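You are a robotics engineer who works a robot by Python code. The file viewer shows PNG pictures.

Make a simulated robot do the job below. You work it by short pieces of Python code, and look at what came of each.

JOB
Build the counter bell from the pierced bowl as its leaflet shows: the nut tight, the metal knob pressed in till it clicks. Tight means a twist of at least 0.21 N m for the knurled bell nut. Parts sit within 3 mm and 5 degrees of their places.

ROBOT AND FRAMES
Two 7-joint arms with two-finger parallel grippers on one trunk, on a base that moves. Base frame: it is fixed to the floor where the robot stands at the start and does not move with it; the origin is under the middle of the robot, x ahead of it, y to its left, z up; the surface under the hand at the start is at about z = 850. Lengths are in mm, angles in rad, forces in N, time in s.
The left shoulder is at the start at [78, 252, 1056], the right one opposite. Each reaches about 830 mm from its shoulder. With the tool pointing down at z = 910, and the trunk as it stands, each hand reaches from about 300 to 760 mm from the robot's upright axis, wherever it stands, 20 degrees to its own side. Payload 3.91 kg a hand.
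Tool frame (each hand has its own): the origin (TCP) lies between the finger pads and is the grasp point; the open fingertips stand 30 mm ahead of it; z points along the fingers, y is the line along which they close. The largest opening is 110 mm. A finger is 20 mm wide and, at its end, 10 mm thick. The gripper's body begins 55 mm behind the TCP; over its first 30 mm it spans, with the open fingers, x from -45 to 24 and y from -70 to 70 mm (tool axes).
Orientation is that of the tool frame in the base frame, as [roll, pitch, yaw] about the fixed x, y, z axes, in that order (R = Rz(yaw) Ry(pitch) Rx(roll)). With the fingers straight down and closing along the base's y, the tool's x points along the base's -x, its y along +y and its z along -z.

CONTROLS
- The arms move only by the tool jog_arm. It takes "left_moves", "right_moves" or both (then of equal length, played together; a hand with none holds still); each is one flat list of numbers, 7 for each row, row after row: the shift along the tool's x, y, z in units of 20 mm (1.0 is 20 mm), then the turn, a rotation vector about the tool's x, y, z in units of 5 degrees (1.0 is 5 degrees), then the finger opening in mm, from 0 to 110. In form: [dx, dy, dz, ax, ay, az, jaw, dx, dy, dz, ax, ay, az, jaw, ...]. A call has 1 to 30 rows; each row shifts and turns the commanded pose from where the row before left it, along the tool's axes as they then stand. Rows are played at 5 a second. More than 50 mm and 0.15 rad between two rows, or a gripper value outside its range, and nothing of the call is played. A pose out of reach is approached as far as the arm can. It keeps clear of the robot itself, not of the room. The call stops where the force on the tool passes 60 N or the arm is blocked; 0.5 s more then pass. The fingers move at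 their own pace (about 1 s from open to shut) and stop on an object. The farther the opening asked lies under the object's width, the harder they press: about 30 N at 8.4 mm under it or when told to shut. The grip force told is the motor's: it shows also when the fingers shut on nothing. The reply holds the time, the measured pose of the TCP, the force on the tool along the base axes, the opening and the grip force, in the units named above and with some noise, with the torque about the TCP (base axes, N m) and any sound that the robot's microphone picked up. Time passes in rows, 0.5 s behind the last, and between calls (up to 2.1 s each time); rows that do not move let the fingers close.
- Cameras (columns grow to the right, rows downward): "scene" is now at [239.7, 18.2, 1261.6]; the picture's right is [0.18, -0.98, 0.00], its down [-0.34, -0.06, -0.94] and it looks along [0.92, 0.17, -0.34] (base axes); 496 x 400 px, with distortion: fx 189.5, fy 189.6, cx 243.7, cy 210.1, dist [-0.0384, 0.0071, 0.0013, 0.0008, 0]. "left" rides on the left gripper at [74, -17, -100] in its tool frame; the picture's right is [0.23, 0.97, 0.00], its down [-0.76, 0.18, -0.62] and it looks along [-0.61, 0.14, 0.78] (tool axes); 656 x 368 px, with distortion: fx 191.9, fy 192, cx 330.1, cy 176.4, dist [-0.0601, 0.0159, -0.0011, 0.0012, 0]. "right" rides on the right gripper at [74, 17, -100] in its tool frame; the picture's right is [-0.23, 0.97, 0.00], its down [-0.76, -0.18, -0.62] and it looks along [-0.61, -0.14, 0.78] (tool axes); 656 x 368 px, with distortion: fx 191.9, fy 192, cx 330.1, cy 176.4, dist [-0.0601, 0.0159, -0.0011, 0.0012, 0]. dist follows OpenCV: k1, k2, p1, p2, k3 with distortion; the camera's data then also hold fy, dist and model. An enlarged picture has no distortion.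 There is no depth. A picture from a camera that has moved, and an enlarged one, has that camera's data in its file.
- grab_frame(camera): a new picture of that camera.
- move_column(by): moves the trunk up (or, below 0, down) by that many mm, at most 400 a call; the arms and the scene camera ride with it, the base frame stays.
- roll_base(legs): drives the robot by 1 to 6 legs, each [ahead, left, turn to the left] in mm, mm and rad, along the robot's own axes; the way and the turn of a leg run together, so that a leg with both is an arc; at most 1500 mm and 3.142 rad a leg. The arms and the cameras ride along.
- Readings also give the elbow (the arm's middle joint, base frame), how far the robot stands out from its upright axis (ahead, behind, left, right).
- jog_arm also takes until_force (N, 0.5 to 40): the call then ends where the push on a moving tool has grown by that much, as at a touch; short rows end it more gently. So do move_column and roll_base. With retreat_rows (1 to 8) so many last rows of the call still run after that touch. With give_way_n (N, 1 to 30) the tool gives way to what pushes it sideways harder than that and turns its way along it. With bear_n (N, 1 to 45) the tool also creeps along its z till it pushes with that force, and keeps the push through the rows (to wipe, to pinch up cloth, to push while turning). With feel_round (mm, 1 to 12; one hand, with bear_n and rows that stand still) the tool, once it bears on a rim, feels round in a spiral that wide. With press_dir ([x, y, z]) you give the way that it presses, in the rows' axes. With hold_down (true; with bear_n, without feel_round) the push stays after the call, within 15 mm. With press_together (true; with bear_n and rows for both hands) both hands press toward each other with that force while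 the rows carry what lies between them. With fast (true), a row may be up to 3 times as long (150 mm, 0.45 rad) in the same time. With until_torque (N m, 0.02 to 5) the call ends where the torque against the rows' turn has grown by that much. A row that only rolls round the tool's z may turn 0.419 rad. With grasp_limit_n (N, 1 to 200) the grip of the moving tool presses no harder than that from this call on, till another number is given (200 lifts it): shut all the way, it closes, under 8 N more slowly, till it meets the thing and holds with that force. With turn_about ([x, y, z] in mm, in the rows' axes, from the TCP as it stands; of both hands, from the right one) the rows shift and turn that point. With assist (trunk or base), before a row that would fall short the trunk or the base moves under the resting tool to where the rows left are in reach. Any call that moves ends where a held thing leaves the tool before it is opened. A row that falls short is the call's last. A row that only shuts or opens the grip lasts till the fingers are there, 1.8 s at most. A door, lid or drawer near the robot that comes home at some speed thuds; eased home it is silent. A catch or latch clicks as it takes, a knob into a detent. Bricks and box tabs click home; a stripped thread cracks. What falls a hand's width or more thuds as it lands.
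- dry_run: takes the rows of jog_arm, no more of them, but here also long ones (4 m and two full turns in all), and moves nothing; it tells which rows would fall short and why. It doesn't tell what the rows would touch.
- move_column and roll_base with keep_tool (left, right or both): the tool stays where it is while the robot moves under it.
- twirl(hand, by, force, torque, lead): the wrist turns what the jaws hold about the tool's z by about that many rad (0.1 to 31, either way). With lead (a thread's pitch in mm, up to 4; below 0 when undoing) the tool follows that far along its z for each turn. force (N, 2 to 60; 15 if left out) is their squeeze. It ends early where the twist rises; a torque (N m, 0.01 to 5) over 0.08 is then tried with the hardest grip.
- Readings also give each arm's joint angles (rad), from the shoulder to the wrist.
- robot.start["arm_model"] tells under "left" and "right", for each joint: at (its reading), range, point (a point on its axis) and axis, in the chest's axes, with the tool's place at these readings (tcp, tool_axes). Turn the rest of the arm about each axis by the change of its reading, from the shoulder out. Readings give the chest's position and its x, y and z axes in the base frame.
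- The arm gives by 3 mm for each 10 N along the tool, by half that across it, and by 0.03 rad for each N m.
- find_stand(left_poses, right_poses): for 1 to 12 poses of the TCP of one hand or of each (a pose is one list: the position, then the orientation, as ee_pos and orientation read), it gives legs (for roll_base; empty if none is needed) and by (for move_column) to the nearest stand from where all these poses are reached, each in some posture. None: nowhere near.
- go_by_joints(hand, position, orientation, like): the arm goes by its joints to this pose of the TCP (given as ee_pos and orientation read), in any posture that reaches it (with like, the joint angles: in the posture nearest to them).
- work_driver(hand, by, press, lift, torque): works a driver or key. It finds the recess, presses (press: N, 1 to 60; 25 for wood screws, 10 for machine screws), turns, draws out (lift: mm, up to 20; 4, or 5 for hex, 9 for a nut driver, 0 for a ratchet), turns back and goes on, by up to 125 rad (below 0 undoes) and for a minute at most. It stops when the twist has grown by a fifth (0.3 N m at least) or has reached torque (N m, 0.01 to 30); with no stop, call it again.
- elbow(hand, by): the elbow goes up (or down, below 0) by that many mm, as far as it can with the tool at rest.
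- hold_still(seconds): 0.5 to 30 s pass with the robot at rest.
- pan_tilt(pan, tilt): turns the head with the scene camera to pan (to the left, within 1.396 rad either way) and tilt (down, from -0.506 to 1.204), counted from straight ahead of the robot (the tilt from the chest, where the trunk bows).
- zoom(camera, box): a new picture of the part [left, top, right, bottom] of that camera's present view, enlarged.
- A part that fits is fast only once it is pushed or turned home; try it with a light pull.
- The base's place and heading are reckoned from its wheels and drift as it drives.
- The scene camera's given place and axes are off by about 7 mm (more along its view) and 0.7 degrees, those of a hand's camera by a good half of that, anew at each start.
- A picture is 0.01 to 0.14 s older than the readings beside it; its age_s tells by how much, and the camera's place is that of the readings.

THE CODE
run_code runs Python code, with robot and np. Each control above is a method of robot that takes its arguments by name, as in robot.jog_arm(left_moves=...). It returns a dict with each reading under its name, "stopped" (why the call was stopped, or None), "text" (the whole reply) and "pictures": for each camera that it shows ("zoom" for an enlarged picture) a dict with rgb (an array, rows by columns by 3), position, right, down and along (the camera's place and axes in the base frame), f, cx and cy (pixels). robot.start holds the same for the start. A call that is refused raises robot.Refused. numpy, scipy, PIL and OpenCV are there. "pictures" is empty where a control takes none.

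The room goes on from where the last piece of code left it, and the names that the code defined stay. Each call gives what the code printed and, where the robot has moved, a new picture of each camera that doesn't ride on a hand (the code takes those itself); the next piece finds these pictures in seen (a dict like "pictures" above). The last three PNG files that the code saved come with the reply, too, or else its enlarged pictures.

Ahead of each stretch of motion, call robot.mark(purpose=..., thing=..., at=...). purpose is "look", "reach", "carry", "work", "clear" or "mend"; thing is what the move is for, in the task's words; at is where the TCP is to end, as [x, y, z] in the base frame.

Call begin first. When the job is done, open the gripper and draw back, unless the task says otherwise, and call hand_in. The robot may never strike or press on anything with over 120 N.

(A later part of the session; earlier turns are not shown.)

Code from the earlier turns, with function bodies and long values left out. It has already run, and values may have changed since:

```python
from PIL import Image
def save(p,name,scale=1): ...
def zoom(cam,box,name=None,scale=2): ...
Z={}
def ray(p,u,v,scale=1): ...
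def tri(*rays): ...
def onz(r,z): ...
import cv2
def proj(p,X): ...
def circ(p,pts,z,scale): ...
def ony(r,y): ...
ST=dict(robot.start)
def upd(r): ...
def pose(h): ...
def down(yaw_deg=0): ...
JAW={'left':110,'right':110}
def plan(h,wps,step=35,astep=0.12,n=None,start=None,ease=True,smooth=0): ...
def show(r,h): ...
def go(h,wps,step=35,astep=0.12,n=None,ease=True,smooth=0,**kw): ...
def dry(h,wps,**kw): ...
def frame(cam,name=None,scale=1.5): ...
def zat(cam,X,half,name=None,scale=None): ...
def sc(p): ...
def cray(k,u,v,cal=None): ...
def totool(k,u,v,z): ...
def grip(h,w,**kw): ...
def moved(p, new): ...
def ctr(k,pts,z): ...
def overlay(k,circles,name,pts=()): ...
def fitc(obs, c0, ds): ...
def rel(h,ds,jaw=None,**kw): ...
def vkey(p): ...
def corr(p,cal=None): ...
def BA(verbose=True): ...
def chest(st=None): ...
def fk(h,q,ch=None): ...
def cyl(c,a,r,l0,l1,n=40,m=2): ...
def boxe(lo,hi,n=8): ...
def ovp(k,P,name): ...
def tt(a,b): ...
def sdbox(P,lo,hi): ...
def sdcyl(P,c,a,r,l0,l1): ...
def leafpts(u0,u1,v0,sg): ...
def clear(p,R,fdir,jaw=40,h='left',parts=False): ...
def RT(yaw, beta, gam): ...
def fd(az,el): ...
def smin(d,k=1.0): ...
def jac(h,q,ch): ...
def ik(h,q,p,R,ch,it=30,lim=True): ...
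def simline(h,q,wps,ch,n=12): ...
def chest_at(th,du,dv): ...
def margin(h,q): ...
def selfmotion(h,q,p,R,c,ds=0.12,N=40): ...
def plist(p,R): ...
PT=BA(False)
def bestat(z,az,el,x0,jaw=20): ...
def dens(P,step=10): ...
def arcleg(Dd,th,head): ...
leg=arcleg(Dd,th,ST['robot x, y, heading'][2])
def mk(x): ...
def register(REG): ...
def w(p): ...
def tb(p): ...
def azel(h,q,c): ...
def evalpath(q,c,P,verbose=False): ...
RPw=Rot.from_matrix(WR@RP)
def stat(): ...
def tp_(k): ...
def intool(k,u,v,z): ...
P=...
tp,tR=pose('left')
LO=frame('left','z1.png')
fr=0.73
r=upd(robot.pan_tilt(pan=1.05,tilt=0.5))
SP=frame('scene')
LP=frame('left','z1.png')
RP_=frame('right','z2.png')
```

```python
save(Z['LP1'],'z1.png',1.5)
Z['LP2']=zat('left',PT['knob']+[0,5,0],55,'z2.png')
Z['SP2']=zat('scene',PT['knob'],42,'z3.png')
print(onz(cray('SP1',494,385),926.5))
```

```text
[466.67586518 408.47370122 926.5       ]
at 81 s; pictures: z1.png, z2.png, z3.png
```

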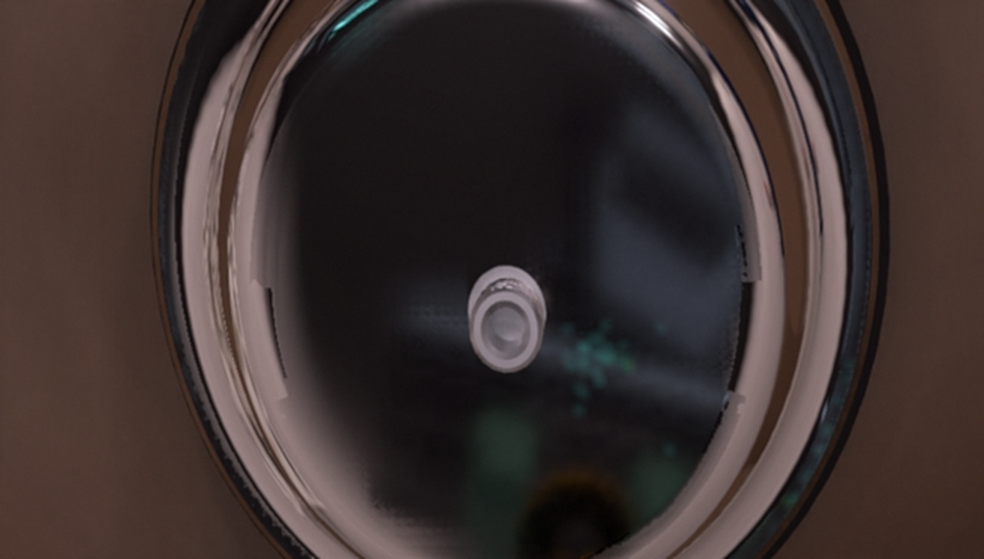

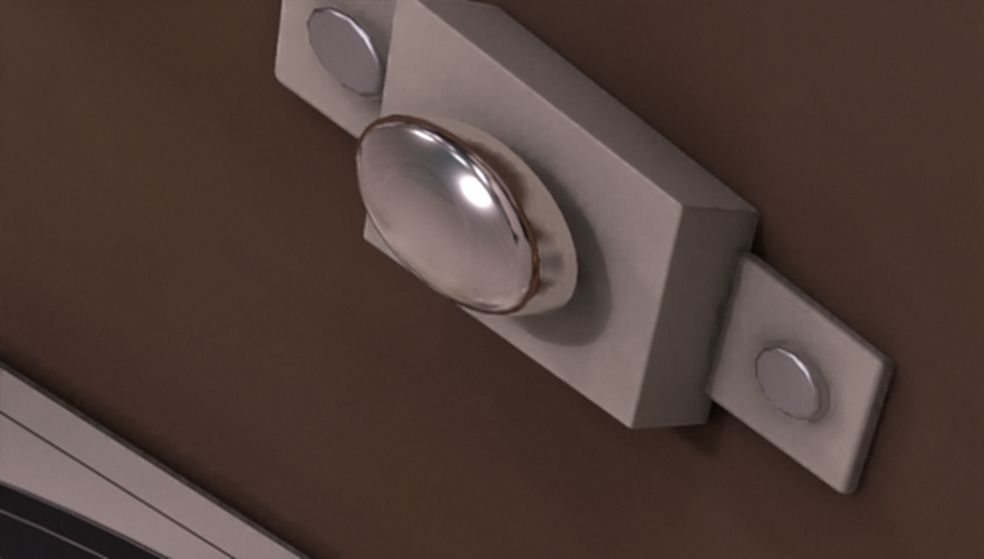

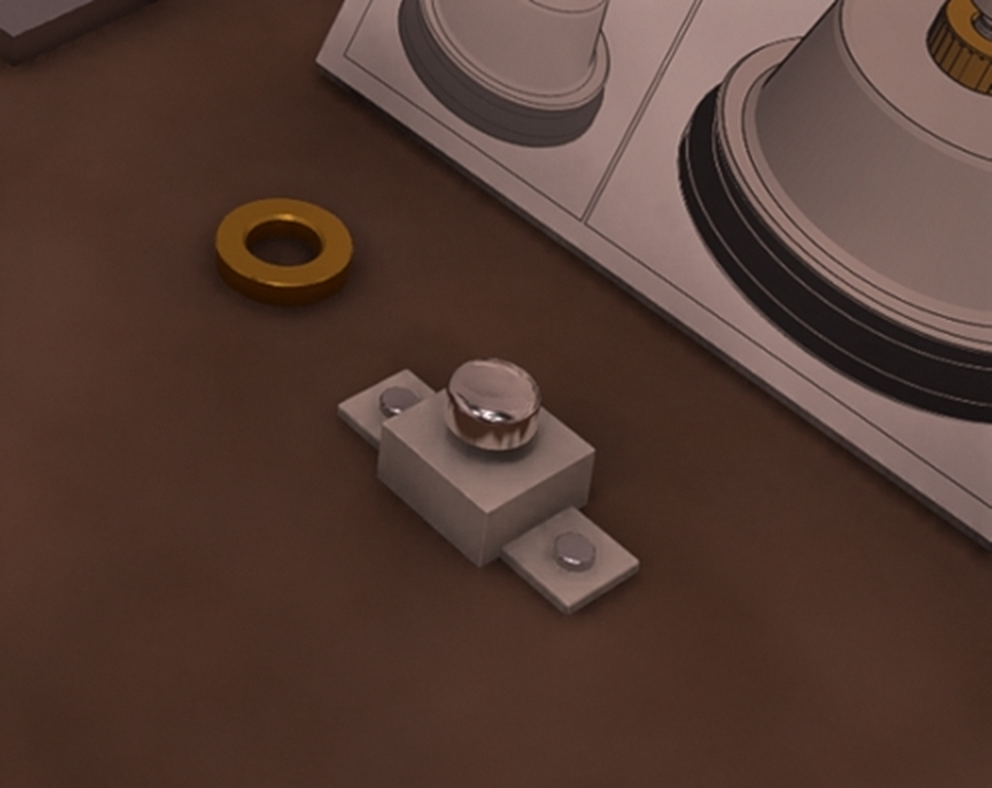

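```python
POST,res=tri(cray('LP1',506,330),cray('SP1',494,385));print(POST,res)
for zz in(20.5,21.5,22.5): print(zz,circ(tp_('LO1'),[(413,357),(470,310),(527,357),(470,406)],zz,1.5),circ(tp_('LO1'),[(472,241),(597,350),(472,456),(352,385)],zz+.7,1.5))
Rn=down(18)
r=go('left',[([POST[0]+4,POST[1]+3,1000],Rn),([POST[0],POST[1],965],Rn)],step=22,smooth=1)
tp,tR=pose('left');Z['LQ1']=zat('left',tp+[0,0,-35],55,'z1.png')
Z['SQ1']=zat('scene',POST+[0,0,10],30,'z2.png')
Z['RQ1']=zat('right',POST+[0,0,10],40,'z3.png')
```

```text
[466.7 409.8 925.7] [0.6, 0.6]
20.5 (array([-0.3, -0.3, 12.4]), 0.05) (array([-0.1, -0.2, 27.7]), 0.16)
21.5 (array([-0.9, -0.1, 12.5]), 0.05) (array([-0.8, -0.1, 28. ]), 0.16)
22.5 (array([-1.6,  0. , 12.6]), 0.05) (array([-1.5,  0. , 28.2]), 0.16)
t 83.5 stopped: None
left [467.2, 408.7, 967.0] [3.14, -0.001, -2.822] F [0.3, -0.5, -0.4] T [-0.01, 0.03, -0.01] w 27.0 g 24.3 q [0.866, 2.236, -0.567, 1.904, 2.14, -1.223, 0.501] elbow [173.0, 440.1, 1247.3]
  > left joints allow a turn about the tool's z of: [3.665, -2.793]
at 83 s; pictures: scene, z1.png, z2.png, z3.png
```

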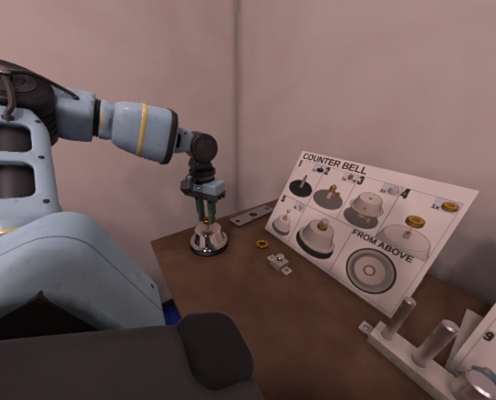

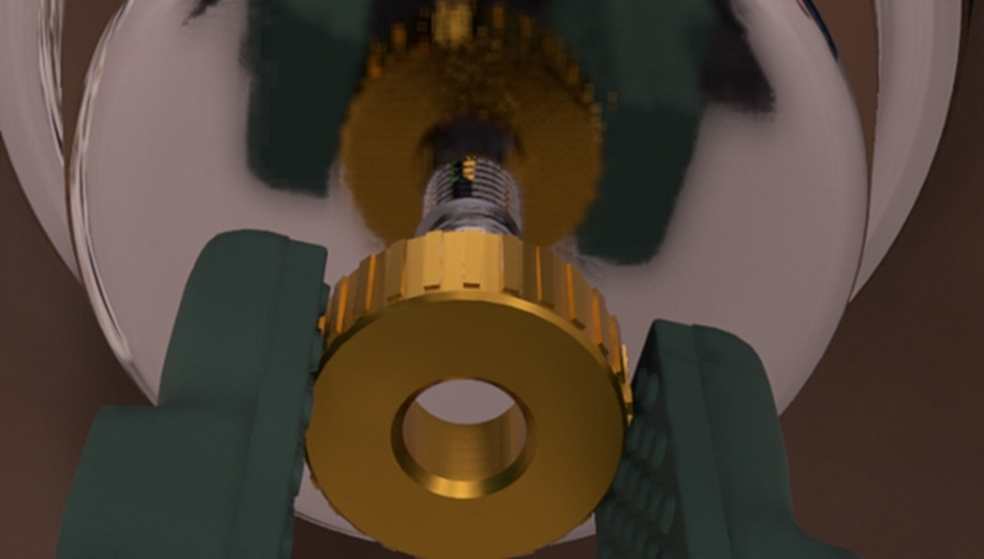

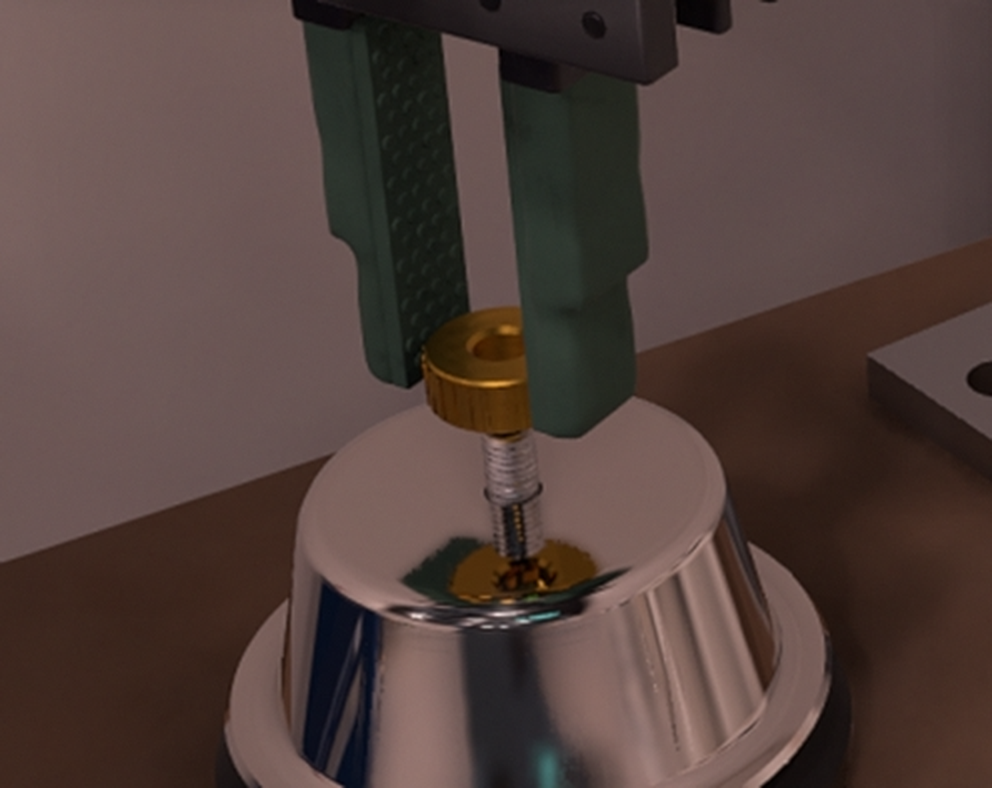

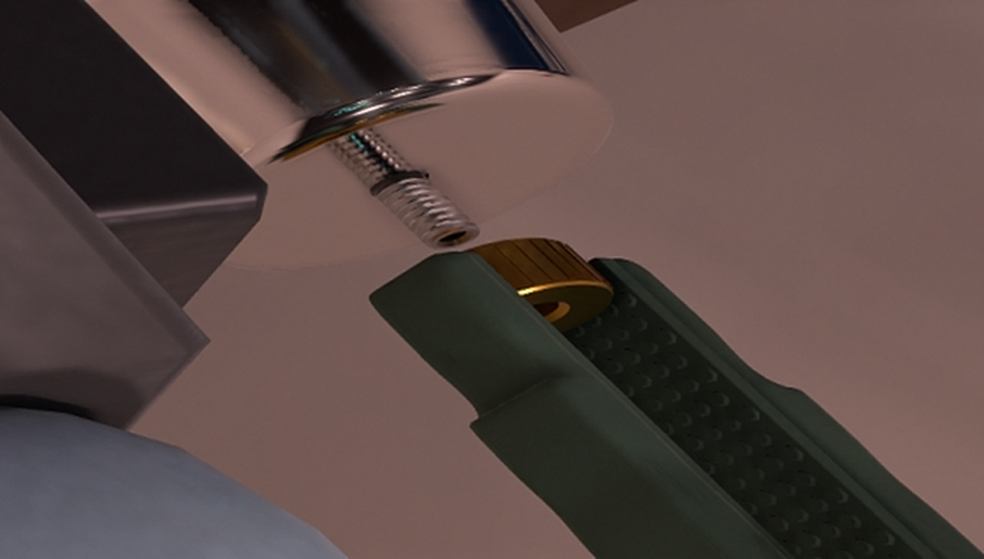

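```python
def lateral(obs,at):
    A=[];b=[]
    for k,held,target in obs:
        o,d1=cray(k,*held);_,d2=cray(k,*target);L=np.linalg.norm((at-o)[:2])
        a1=np.arctan2(d1[1],d1[0]);a2=np.arctan2(d2[1],d2[0]);A.append([-np.sin(a1),np.cos(a1)]);b.append((a2-a1)*L);print(k,'azimuth',round(np.degrees(a1)),'target is left by',round(b[-1],2))
    return np.linalg.lstsq(np.array(A),np.array(b),rcond=None)[0]
print(lateral([('LQ1',(464,440),(469,243)),('SQ1',(500,346),(513,492)),('RQ1',(541,310),(455,235))],POST))
a=fitc([('LQ1',0,0,[(391,438),(464,376),(537,438),(464,499)]),('LQ1',1,-.6,[(464,290),(306,440),(625,440)]),('SQ1',0,0,[(468,347),(500,330),(497,362)]),('SQ1',1,-.6,[(425,355),(487,387),(505,308)]),('RQ1',1,-.6,[(611,294),(575,279),(520,290),(570,331)])],[467,409,945],[12.5,28])
print('bowl hole',circ(corr(Z['LQ1']),[(417,232),(469,198),(522,232)],911.5,1.5),onz(cray('SQ1',513,492),911.5),onz(cray('RQ1',455,235),926))
```

```text
LQ1 azimuth 30 target is left by 0.11
SQ1 azimuth 59 target is left by 0.4
RQ1 azimuth 76 target is left by -1.03
[0.84807579 0.93290466]
[469.29 409.97 943.25  12.74  29.56] res 1.44
bowl hole (array([468.3, 409.2,  11.3]), 0.0) [467.21439861 409.52962721 911.5       ] [465.42751244 404.73432709 926.        ]
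at 83 s; pictures: none, as the robot has not moved
```

```python
r=rel('left',[[-0.2,0,-3],[0,0,-2.5]]+[[0,0,-1.5]]*7,until_force=4)
tp,tR=pose('left');Z['LQ2']=zat('left',tp+[0,0,-30],55,'z1.png')
Z['SQ2']=zat('scene',POST+[0,0,10],30,'z2.png')
Z['RQ2']=zat('right',POST+[0,0,10],40,'z3.png')
```

```text
t 85.6 stopped: None
left [465.6, 409.6, 953.0] [-3.141, -0.004, -2.823] F [-2.2, 1.2, -0.1] T [-0.03, -0.01, 0.0] w 27.0 g 24.3 q [0.857, 2.218, -0.586, 1.916, 2.115, -1.192, 0.513] elbow [179.7, 440.8, 1242.4]
  > left joints allow a turn about the tool's z of: [3.665, -2.793]
at 86 s; pictures: scene, z1.png, z2.png, z3.png
```

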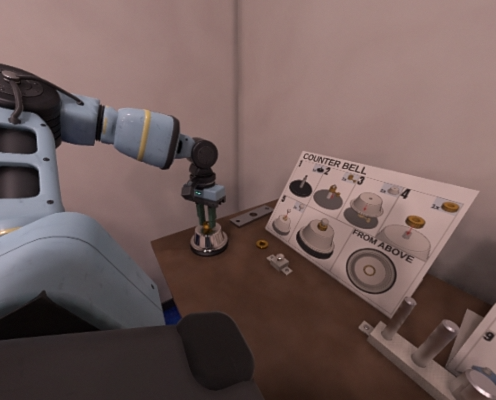

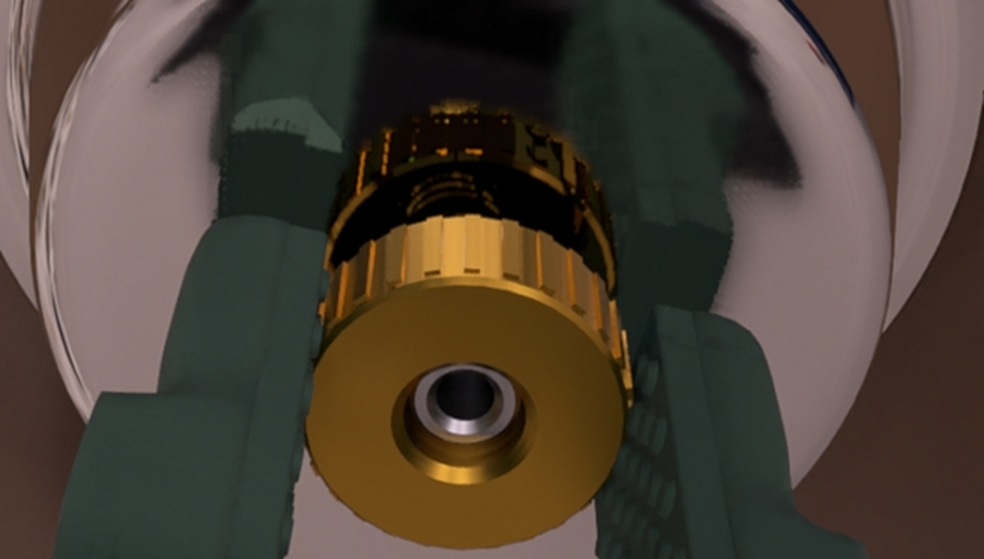

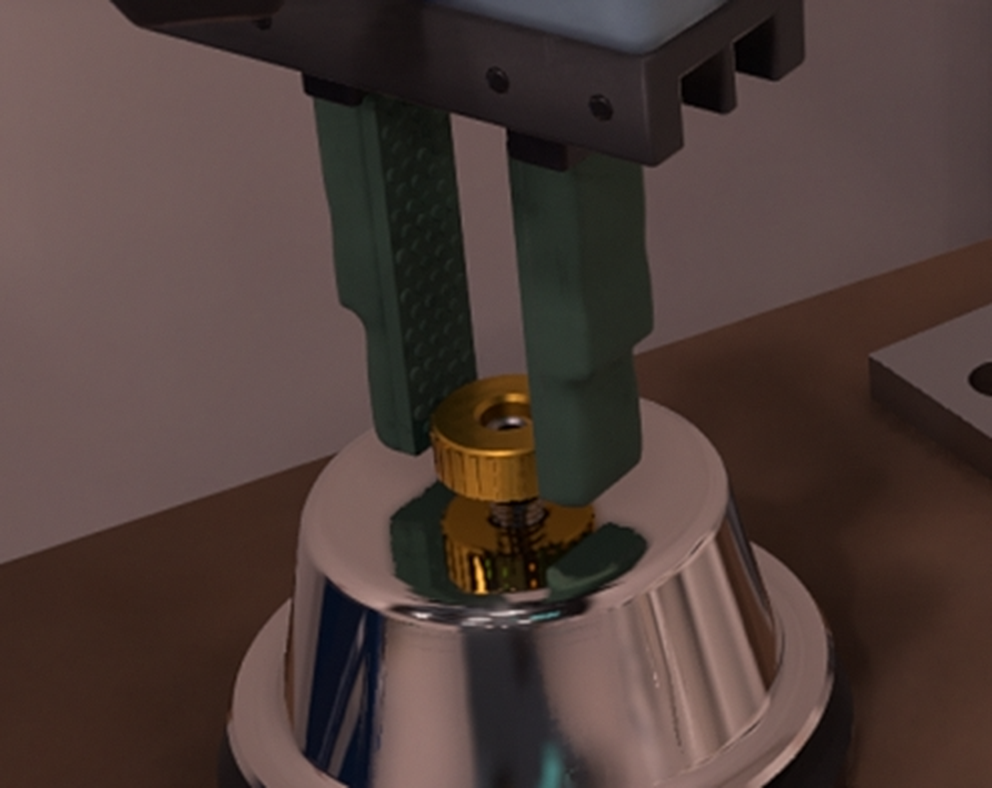

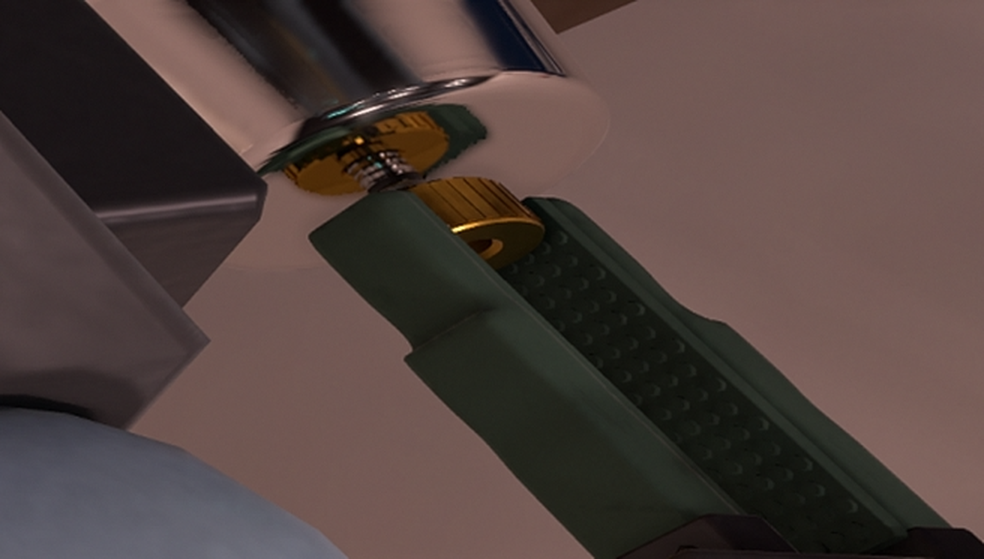

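```python
r=rel('left',[[-0.3,0.15,-1]]+[[0,0,-1]]*8,until_force=5)
tp,tR=pose('left');Z['LQ3']=zat('left',tp+[0,0,-30],55,'z1.png')
Z['SQ3']=zat('scene',POST+[0,0,10],30,'z2.png')
Z['RQ3']=zat('right',POST+[0,0,10],40,'z3.png')
```

```text
t 86.8 stopped: stopped in row 3 (left hand): the force on the tool changed by as much as was asked; the commanded pose now lies on the row's line, as far along as the tool got
left [465.7, 409.6, 953.0] [3.14, -0.004, -2.823] F [-2.5, 2.0, 0.5] T [-0.08, -0.04, 0.0] w 27.0 g 24.3 q [0.859, 2.218, -0.588, 1.916, 2.115, -1.194, 0.515] elbow [179.7, 440.8, 1242.4]
  > left joints allow a turn about the tool's z of: [3.665, -2.793]
  > stopped in row 3 (left hand): the force on the tool changed by as much as was asked; the commanded pose now lies on the row's line, as far along as the tool got
at 87 s; pictures: scene, z1.png, z2.png, z3.png
```

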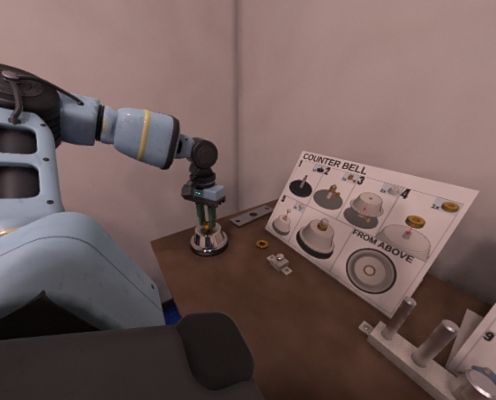

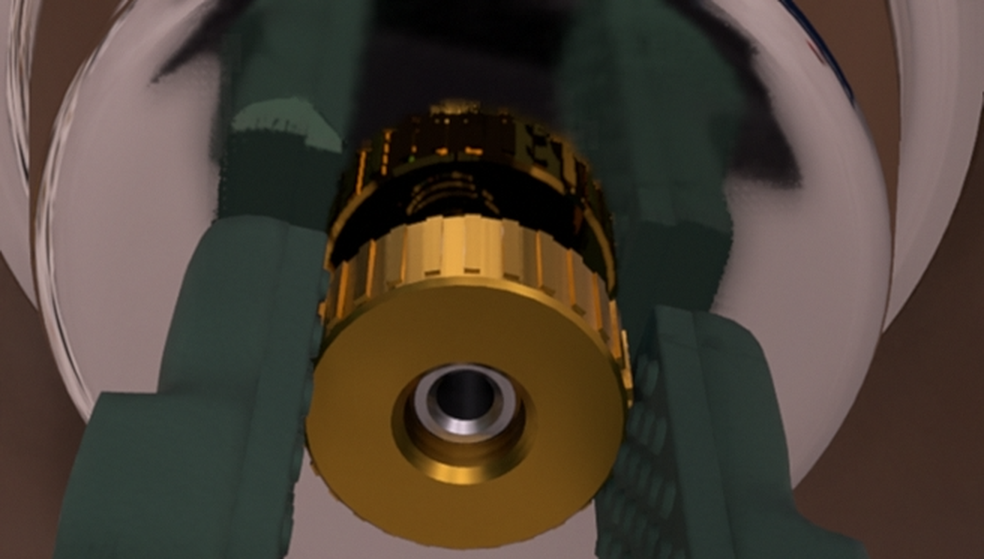

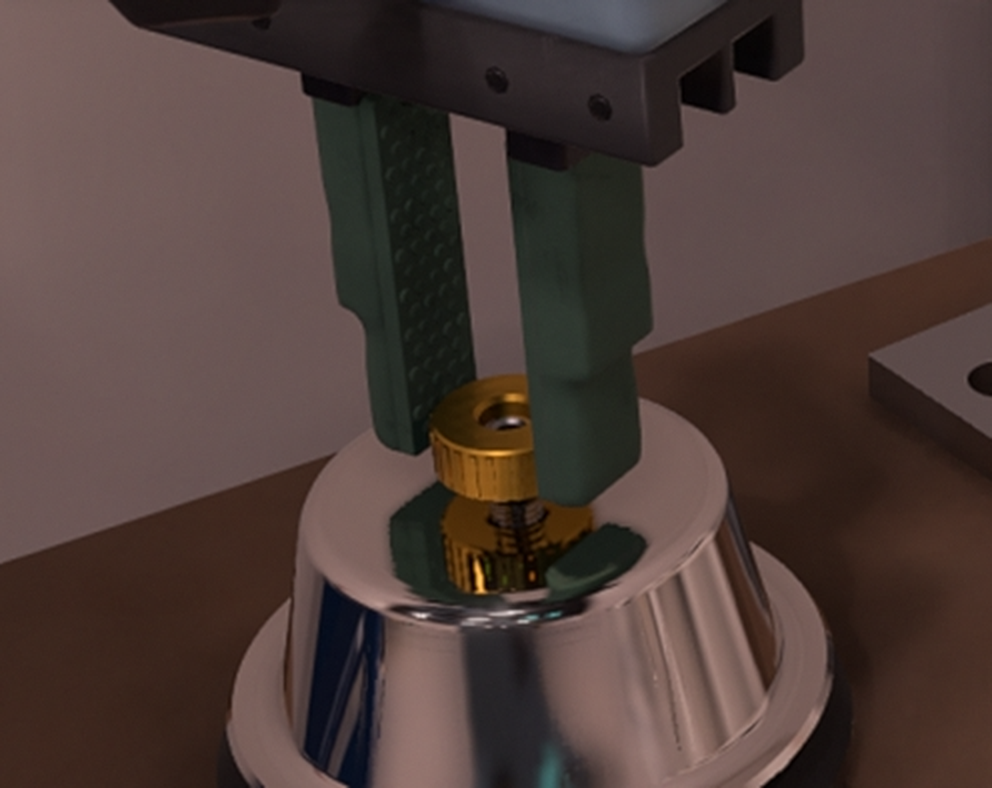

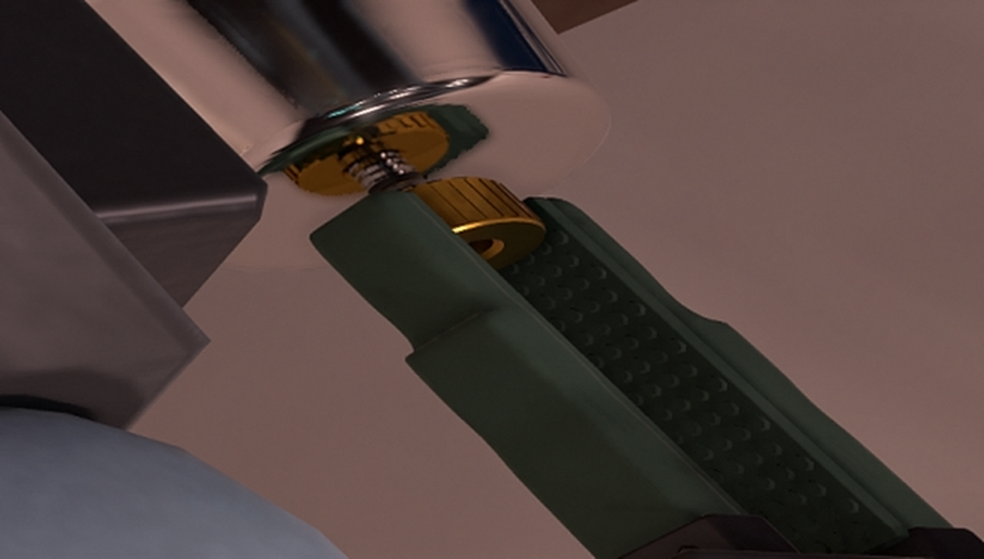

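```python
robot.mark(purpose='work',thing='knurled bell nut',at=[466,410,946])
tp,tR=pose('left')
d=tR.inv().apply([-0.35,0.3,0])/20
rows=[float(d[0]),float(d[1]),0,0,0,0,18]+[0,0,0,0,0,3.0,18]*12
r=upd(robot.jog_arm(left_moves=rows,bear_n=5,until_torque=0.15));show(r,'left')
tp,tR=pose('left');Z['LQ4']=zat('left',tp+[0,0,-30],55,'z1.png')
Z['SQ4']=zat('scene',POST+[0,0,10],30,'z2.png')
Z['RQ4']=zat('right',POST+[0,0,10],40,'z3.png')
```

```text
t 89.8 stopped: None
left [468.0, 409.2, 951.3] [3.14, -0.005, 0.314] F [1.1, 1.1, 3.5] T [0.11, -0.01, 0.06] w 27.0 g 24.7 q [1.264, 1.95, -0.689, 1.918, 1.855, -1.506, -2.489] elbow [168.6, 484.1, 1151.6]
  > left joints allow a turn about the tool's z of: [0.524, -5.934]
at 90 s; pictures: scene, z1.png, z2.png, z3.png
```

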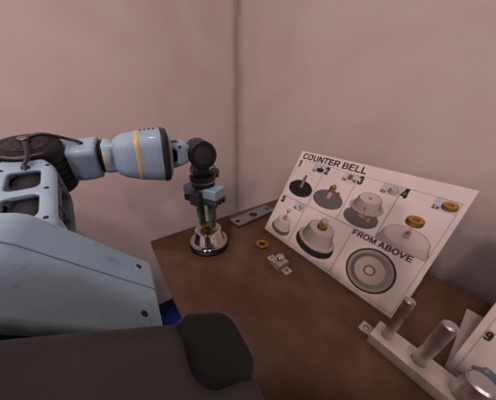

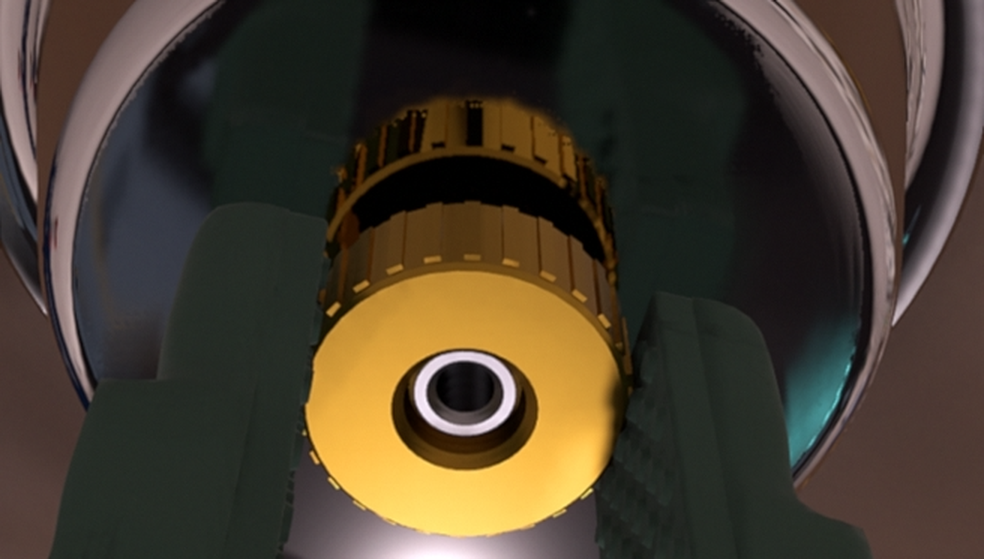

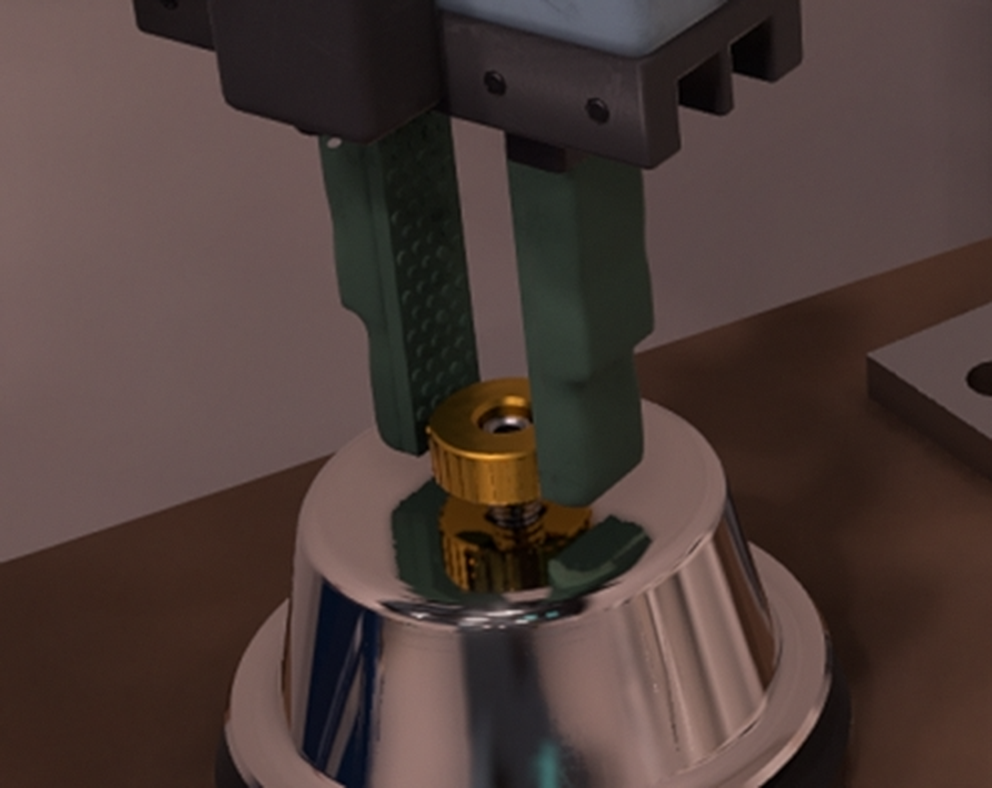

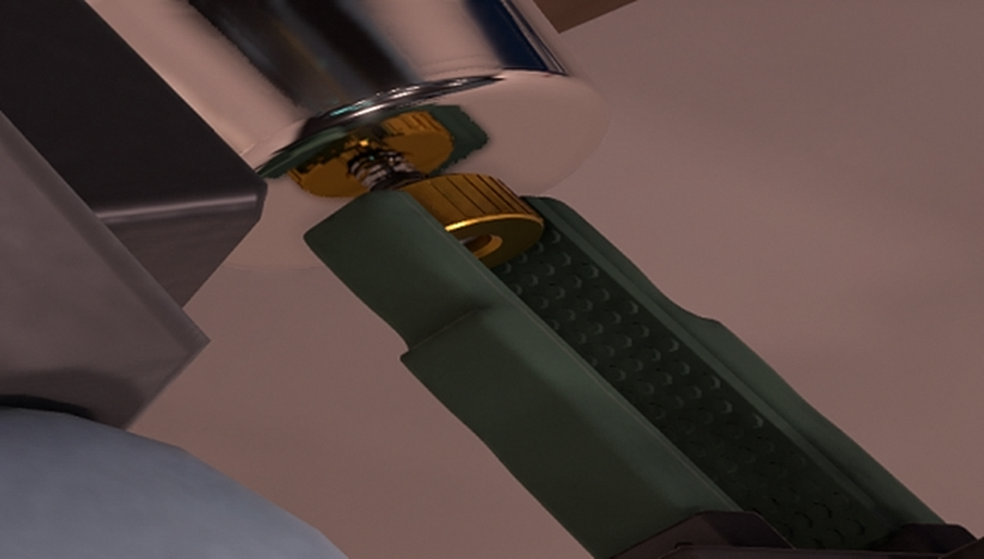

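```python
r=upd(robot.twirl(hand='left',by=28,force=15,torque=0.28,lead=1.5));show(r,'left');JAW['left']=r['left_grip_width']
tp,tR=pose('left');Z['LQ5']=zat('left',tp+[0,0,-30],55,'z1.png')
Z['SQ5']=zat('scene',POST+[0,0,10],30,'z2.png')
Z['RQ5']=zat('right',POST+[0,0,10],40,'z3.png')
```

```text
t 157.4 stopped: None
left [466.6, 409.0, 946.3] [3.138, -0.007, 2.059] F [0.0, -0.1, 0.2] T [0.02, 0.0, 0.02] w 42.6 g 0.0 q [1.129, 2.007, -0.639, 1.925, 1.897, -1.421, -0.761] elbow [169.2, 476.0, 1173.6]
  > left_mean force: [-0.51, 0.92, -0.95]
  > right_mean force: [-0.13, -0.13, 0.05]
  > fingers rolled: 23.405
  > strokes: 11
at 157 s; pictures: scene, z1.png, z2.png, z3.png
```

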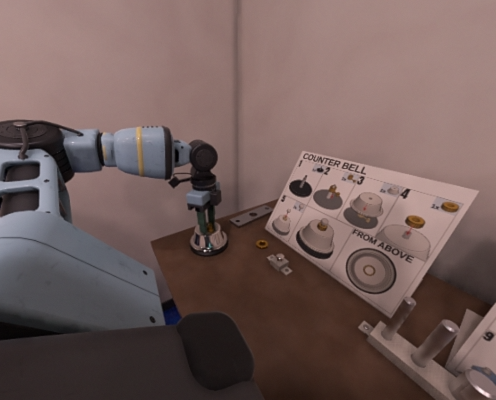

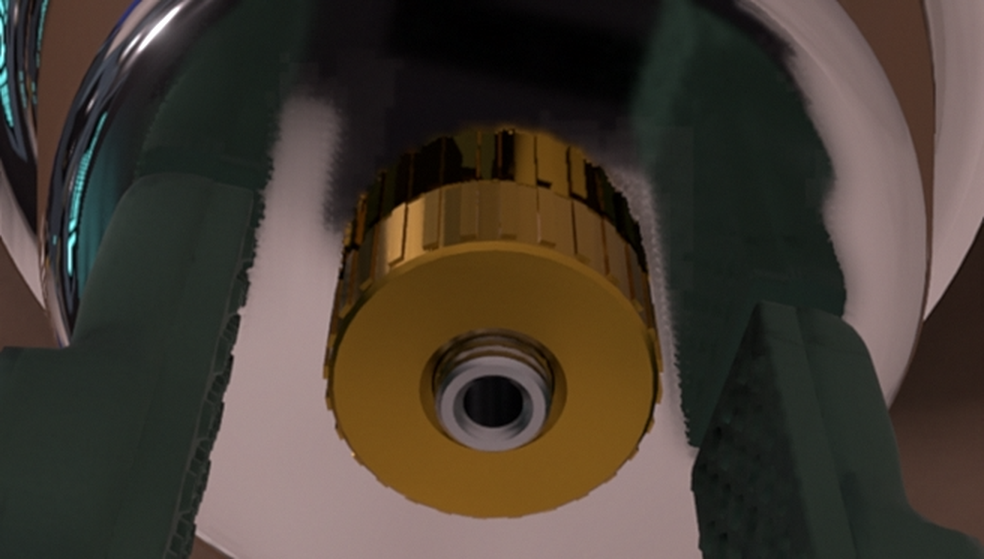

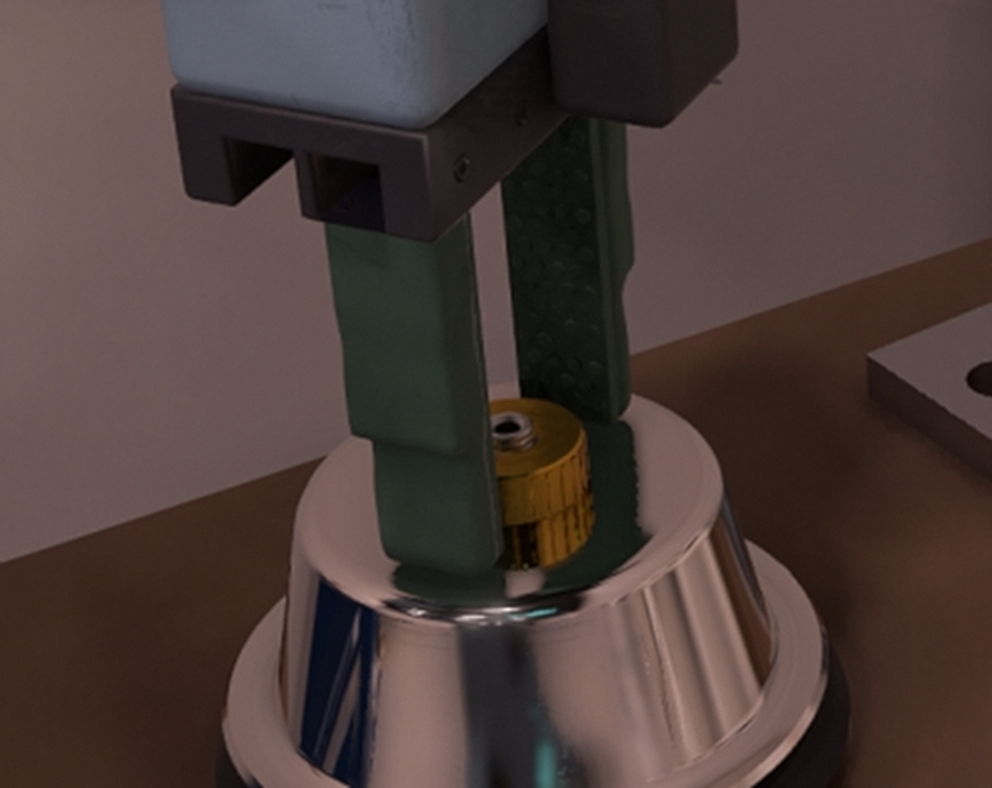

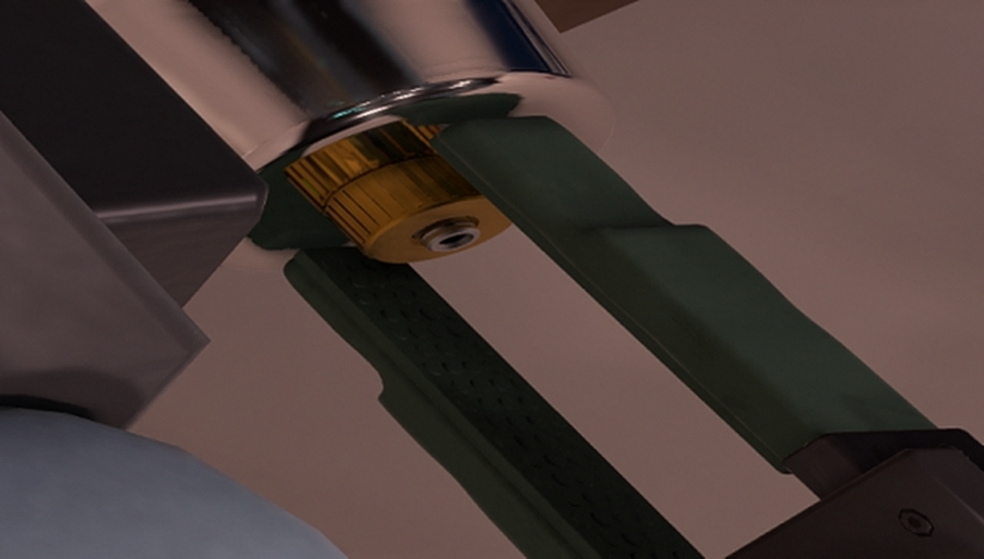

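```python
print(r['text']);print([k for k in r])
```

```text
time_s: 157.4
left_ee_pos: [466.6, 409.0, 946.3]
left_orientation: [3.138, -0.007, 2.059]
left_wrist_force: [0.0, -0.1, 0.2]
left_mean force: [-0.51, 0.92, -0.95]
left_torque: [0.02, 0.0, 0.02]
left_grip_width: 42.6
left_grasp_force: 0.0
left_joint angles: [1.129, 2.007, -0.639, 1.925, 1.897, -1.421, -0.761]
left_elbow: [169.2, 476.0, 1173.6]
right_ee_pos: [354.0, -303.4, 1099.2]
right_orientation: [3.141, 0.002, -2.511]
right_wrist_force: [-0.9, 0.6, -0.9]
right_mean force: [-0.13, -0.13, 0.05]
right_torque: [-0.02, 0.02, 0.0]
right_grip_width: 110.2
right_grasp_force: 0.0
right_joint angles: [2.525, 0.646, -1.272, 1.95, -1.061, 1.92, -2.571]
right_elbow: [229.8, -559.0, 1171.9]
trunk travel left (down, up): [-318.0, 196.0]
robot x, y, heading: [4.4, -59.9, -0.238]
stands out: [460.0, 313.0, 640.0, 500.0]
chest position: [62.2, -75.0, 1066.9]
chest axes: [[0.8174, -0.2023, -0.5394], [0.2402, 0.9707, -0.0001], [0.5236, -0.1295, 0.8421]]
head pan, tilt: [1.051, 0.501]
fingers rolled: 23.405
strokes: 11
['stopped', 'text', 'time_s', 'left_ee_pos', 'left_orientation', 'left_wrist_force', 'left_mean force', 'left_torque', 'left_grip_width', 'left_grasp_force', 'left_joint angles', 'left_elbow', 'right_ee_pos', 'right_orientation', 'right_wrist_force', 'right_mean force', 'right_torque', 'right_grip_width', 'right_grasp_force', 'right_joint angles', 'right_elbow', 'trunk travel left (down, up)', 'robot x, y, heading', 'stands out', 'chest position', 'chest axes', 'head pan, tilt', 'fingers rolled', 'strokes', 'pictures']
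at 157 s; pictures: none, as the robot has not moved
```

```python
print(intool('LQ5',493,384,23.5))
r=grip('left',16)
rows=[0,0,0,0,0,0,16]*3+[0,0,0,0,0,0.7,16]*27
r=upd(robot.jog_arm(left_moves=rows,bear_n=12,until_torque=0.28));show(r,'left')
tp,tR=pose('left');Z['LQ6']=zat('left',tp+[0,0,-30],55,'z1.png')
Z['SQ6']=zat('scene',POST+[0,0,10],30,'z2.png')
```

```text
[-0.12060365  0.70682365 23.5       ]
t 157.9 stopped: None
left [466.9, 409.2, 946.3] [3.138, -0.007, 2.059] F [0.7, -0.1, -0.6] T [0.03, -0.09, 0.04] w 26.7 g 30.2 q [1.129, 2.007, -0.639, 1.925, 1.897, -1.421, -0.761] elbow [169.2, 476.0, 1173.6]
  > left_mean force: [0.43, 0.04, 0.16]
  > right_mean force: [-0.18, 0.02, 0.16]
  > left joints allow a turn about the tool's z of: [2.269, -4.189]
t 159.4 stopped: stopped in row 5 (left hand): the torque grew by the amount asked; the commanded pose is now the measured one
left [467.8, 408.2, 946.1] [3.134, -0.008, 2.035] F [-1.2, -0.4, 0.2] T [-0.07, 0.13, -0.13] w 26.9 g 30.3 q [1.133, 2.007, -0.644, 1.925, 1.892, -1.417, -0.785] elbow [167.9, 475.5, 1171.2]
  > left joints allow a turn about the tool's z of: [2.269, -4.189]
  > stopped in row 5 (left hand): the torque grew by the amount asked; the commanded pose is now the measured one
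at 159 s; pictures: scene, z1.png, z2.png
```

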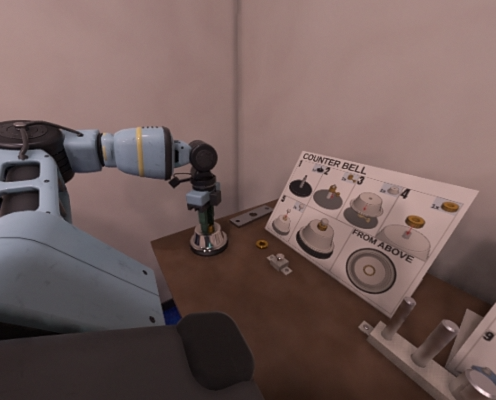

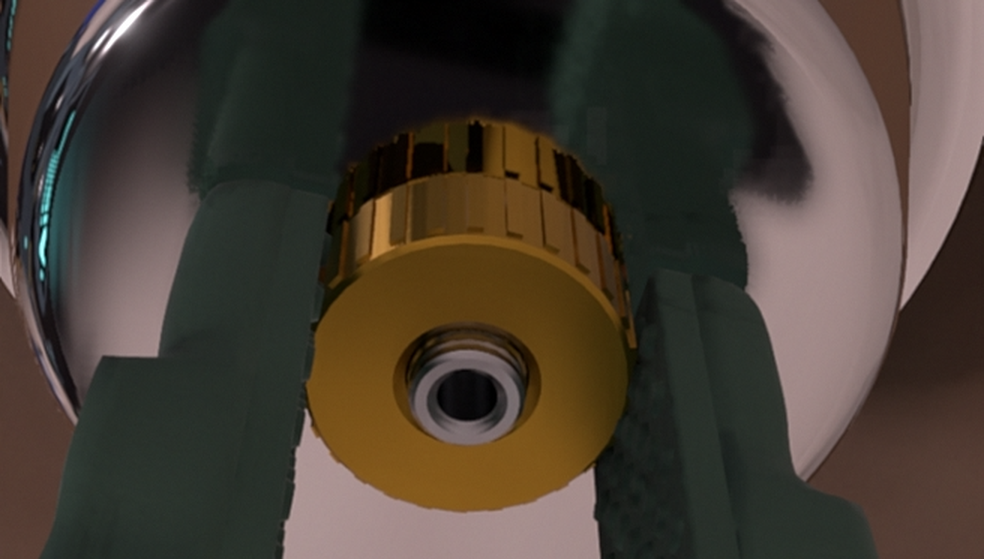

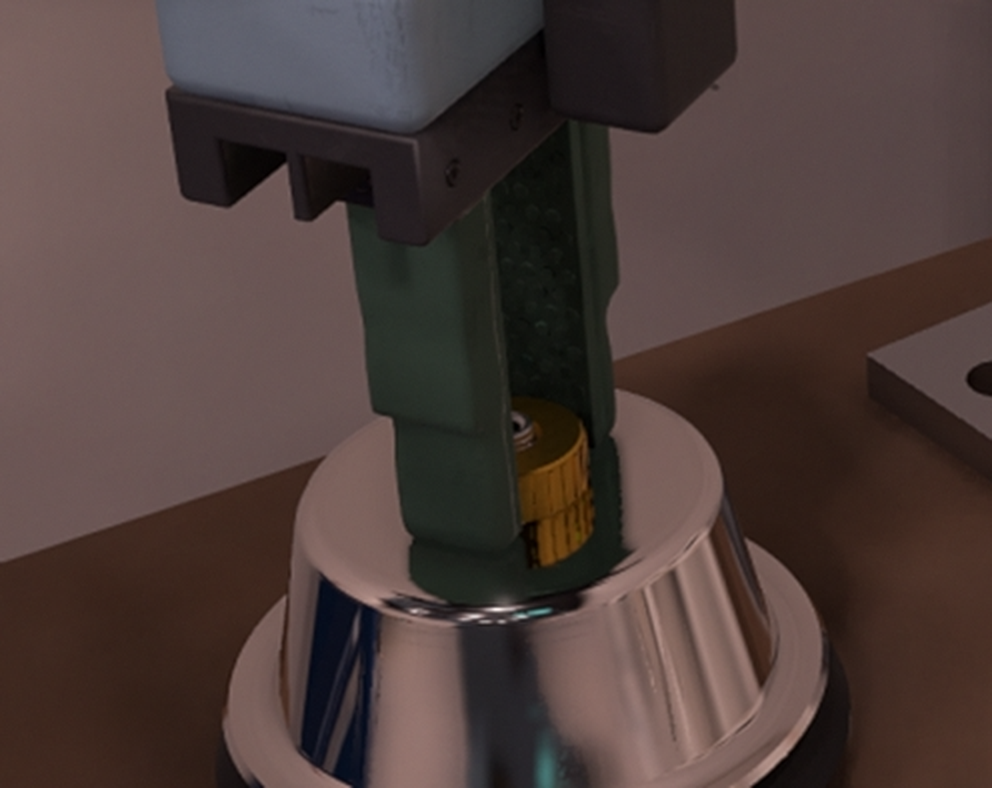

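```python
rows=[0,0,0,0,0,0,16]*2+[0,0,0,0,0,0.2,16]*3+[0,0,0,0,0,0,16]*2
r=upd(robot.jog_arm(left_moves=rows,bear_n=12));show(r,'left')
tp,tR=pose('left');Z['LQ7']=zat('left',tp+[0,0,-30],55,'z1.png')
Z['SQ7']=zat('scene',POST+[0,0,10],30,'z2.png')
```

```text
t 161.0 stopped: None
left [467.4, 408.8, 944.5] [3.128, -0.013, 1.997] F [-0.7, -0.3, 12.1] T [-0.06, 0.08, 0.2] w 27.0 g 30.0 q [1.138, 2.005, -0.649, 1.929, 1.883, -1.412, -0.819] elbow [167.9, 475.5, 1171.2]
  > left_mean force: [-1.09, 0.3, 11.38]
  > right_mean force: [-0.02, -0.47, 0.18]
  > left joints allow a turn about the tool's z of: [2.094, -4.363]
at 161 s; pictures: scene, z1.png, z2.png
```

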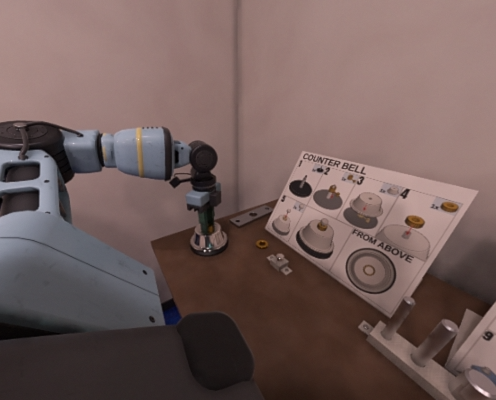

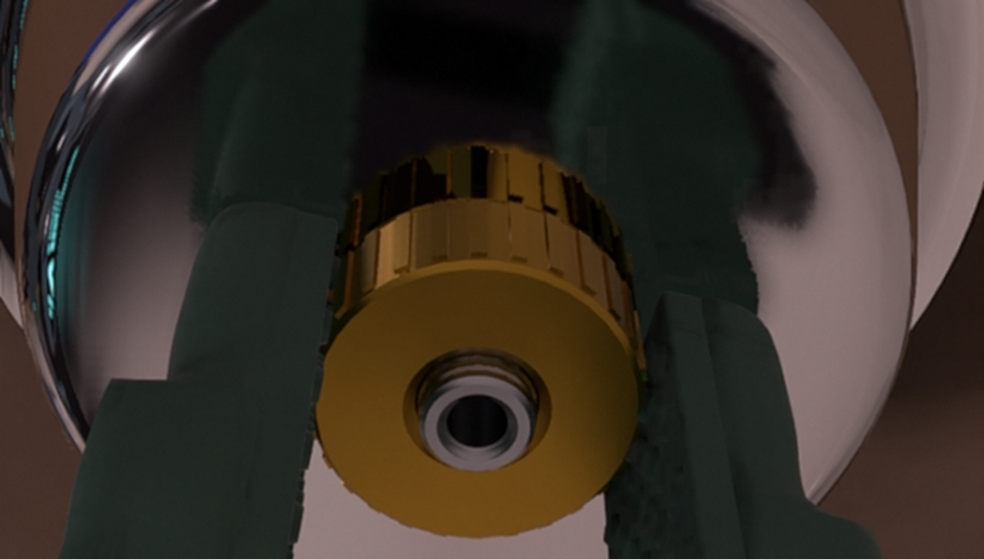

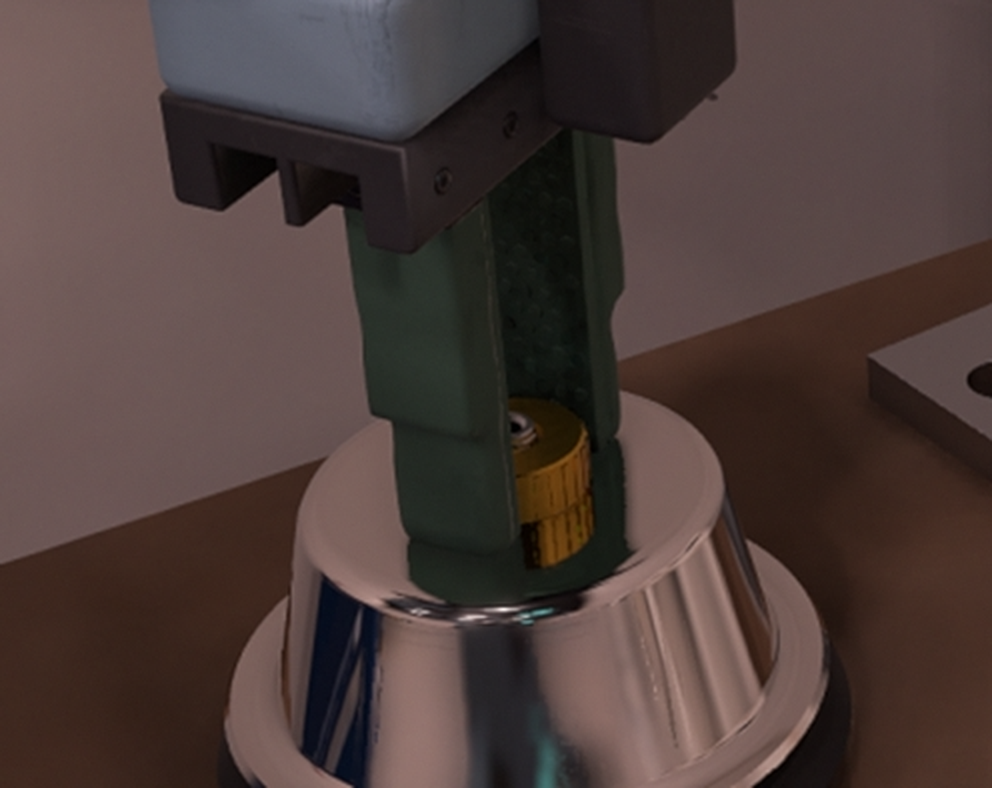

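```python
rows=[0,0,0,0,0,0.25,16]*4
r=upd(robot.jog_arm(left_moves=rows,bear_n=12));show(r,'left')
tp,tR=pose('left');Z['LQ8']=zat('left',tp+[0,0,-30],55,'z1.png')
Z['SQ8']=zat('scene',POST+[0,0,10],30)
im=np.hstack([cv2.resize(Z[k]['rgb'][195:290,245:305].astype(np.uint8),None,fx=5,fy=5,interpolation=cv2.INTER_CUBIC) for k in('SQ5','SQ6','SQ7','SQ8')])
Image.fromarray(np.clip(im*1.7,0,255).astype(np.uint8)).save('z2.png')
```

```text
t 162.2 stopped: None
left [467.6, 408.6, 944.2] [3.137, -0.009, 1.907] F [-2.9, -1.4, 12.7] T [-0.12, 0.16, 0.24] w 27.0 g 29.9 q [1.145, 1.997, -0.651, 1.923, 1.883, -1.422, -0.909] elbow [168.5, 478.1, 1169.2]
  > left joints allow a turn about the tool's z of: [2.094, -4.363]
at 162 s; pictures: scene, z1.png, z2.png
```

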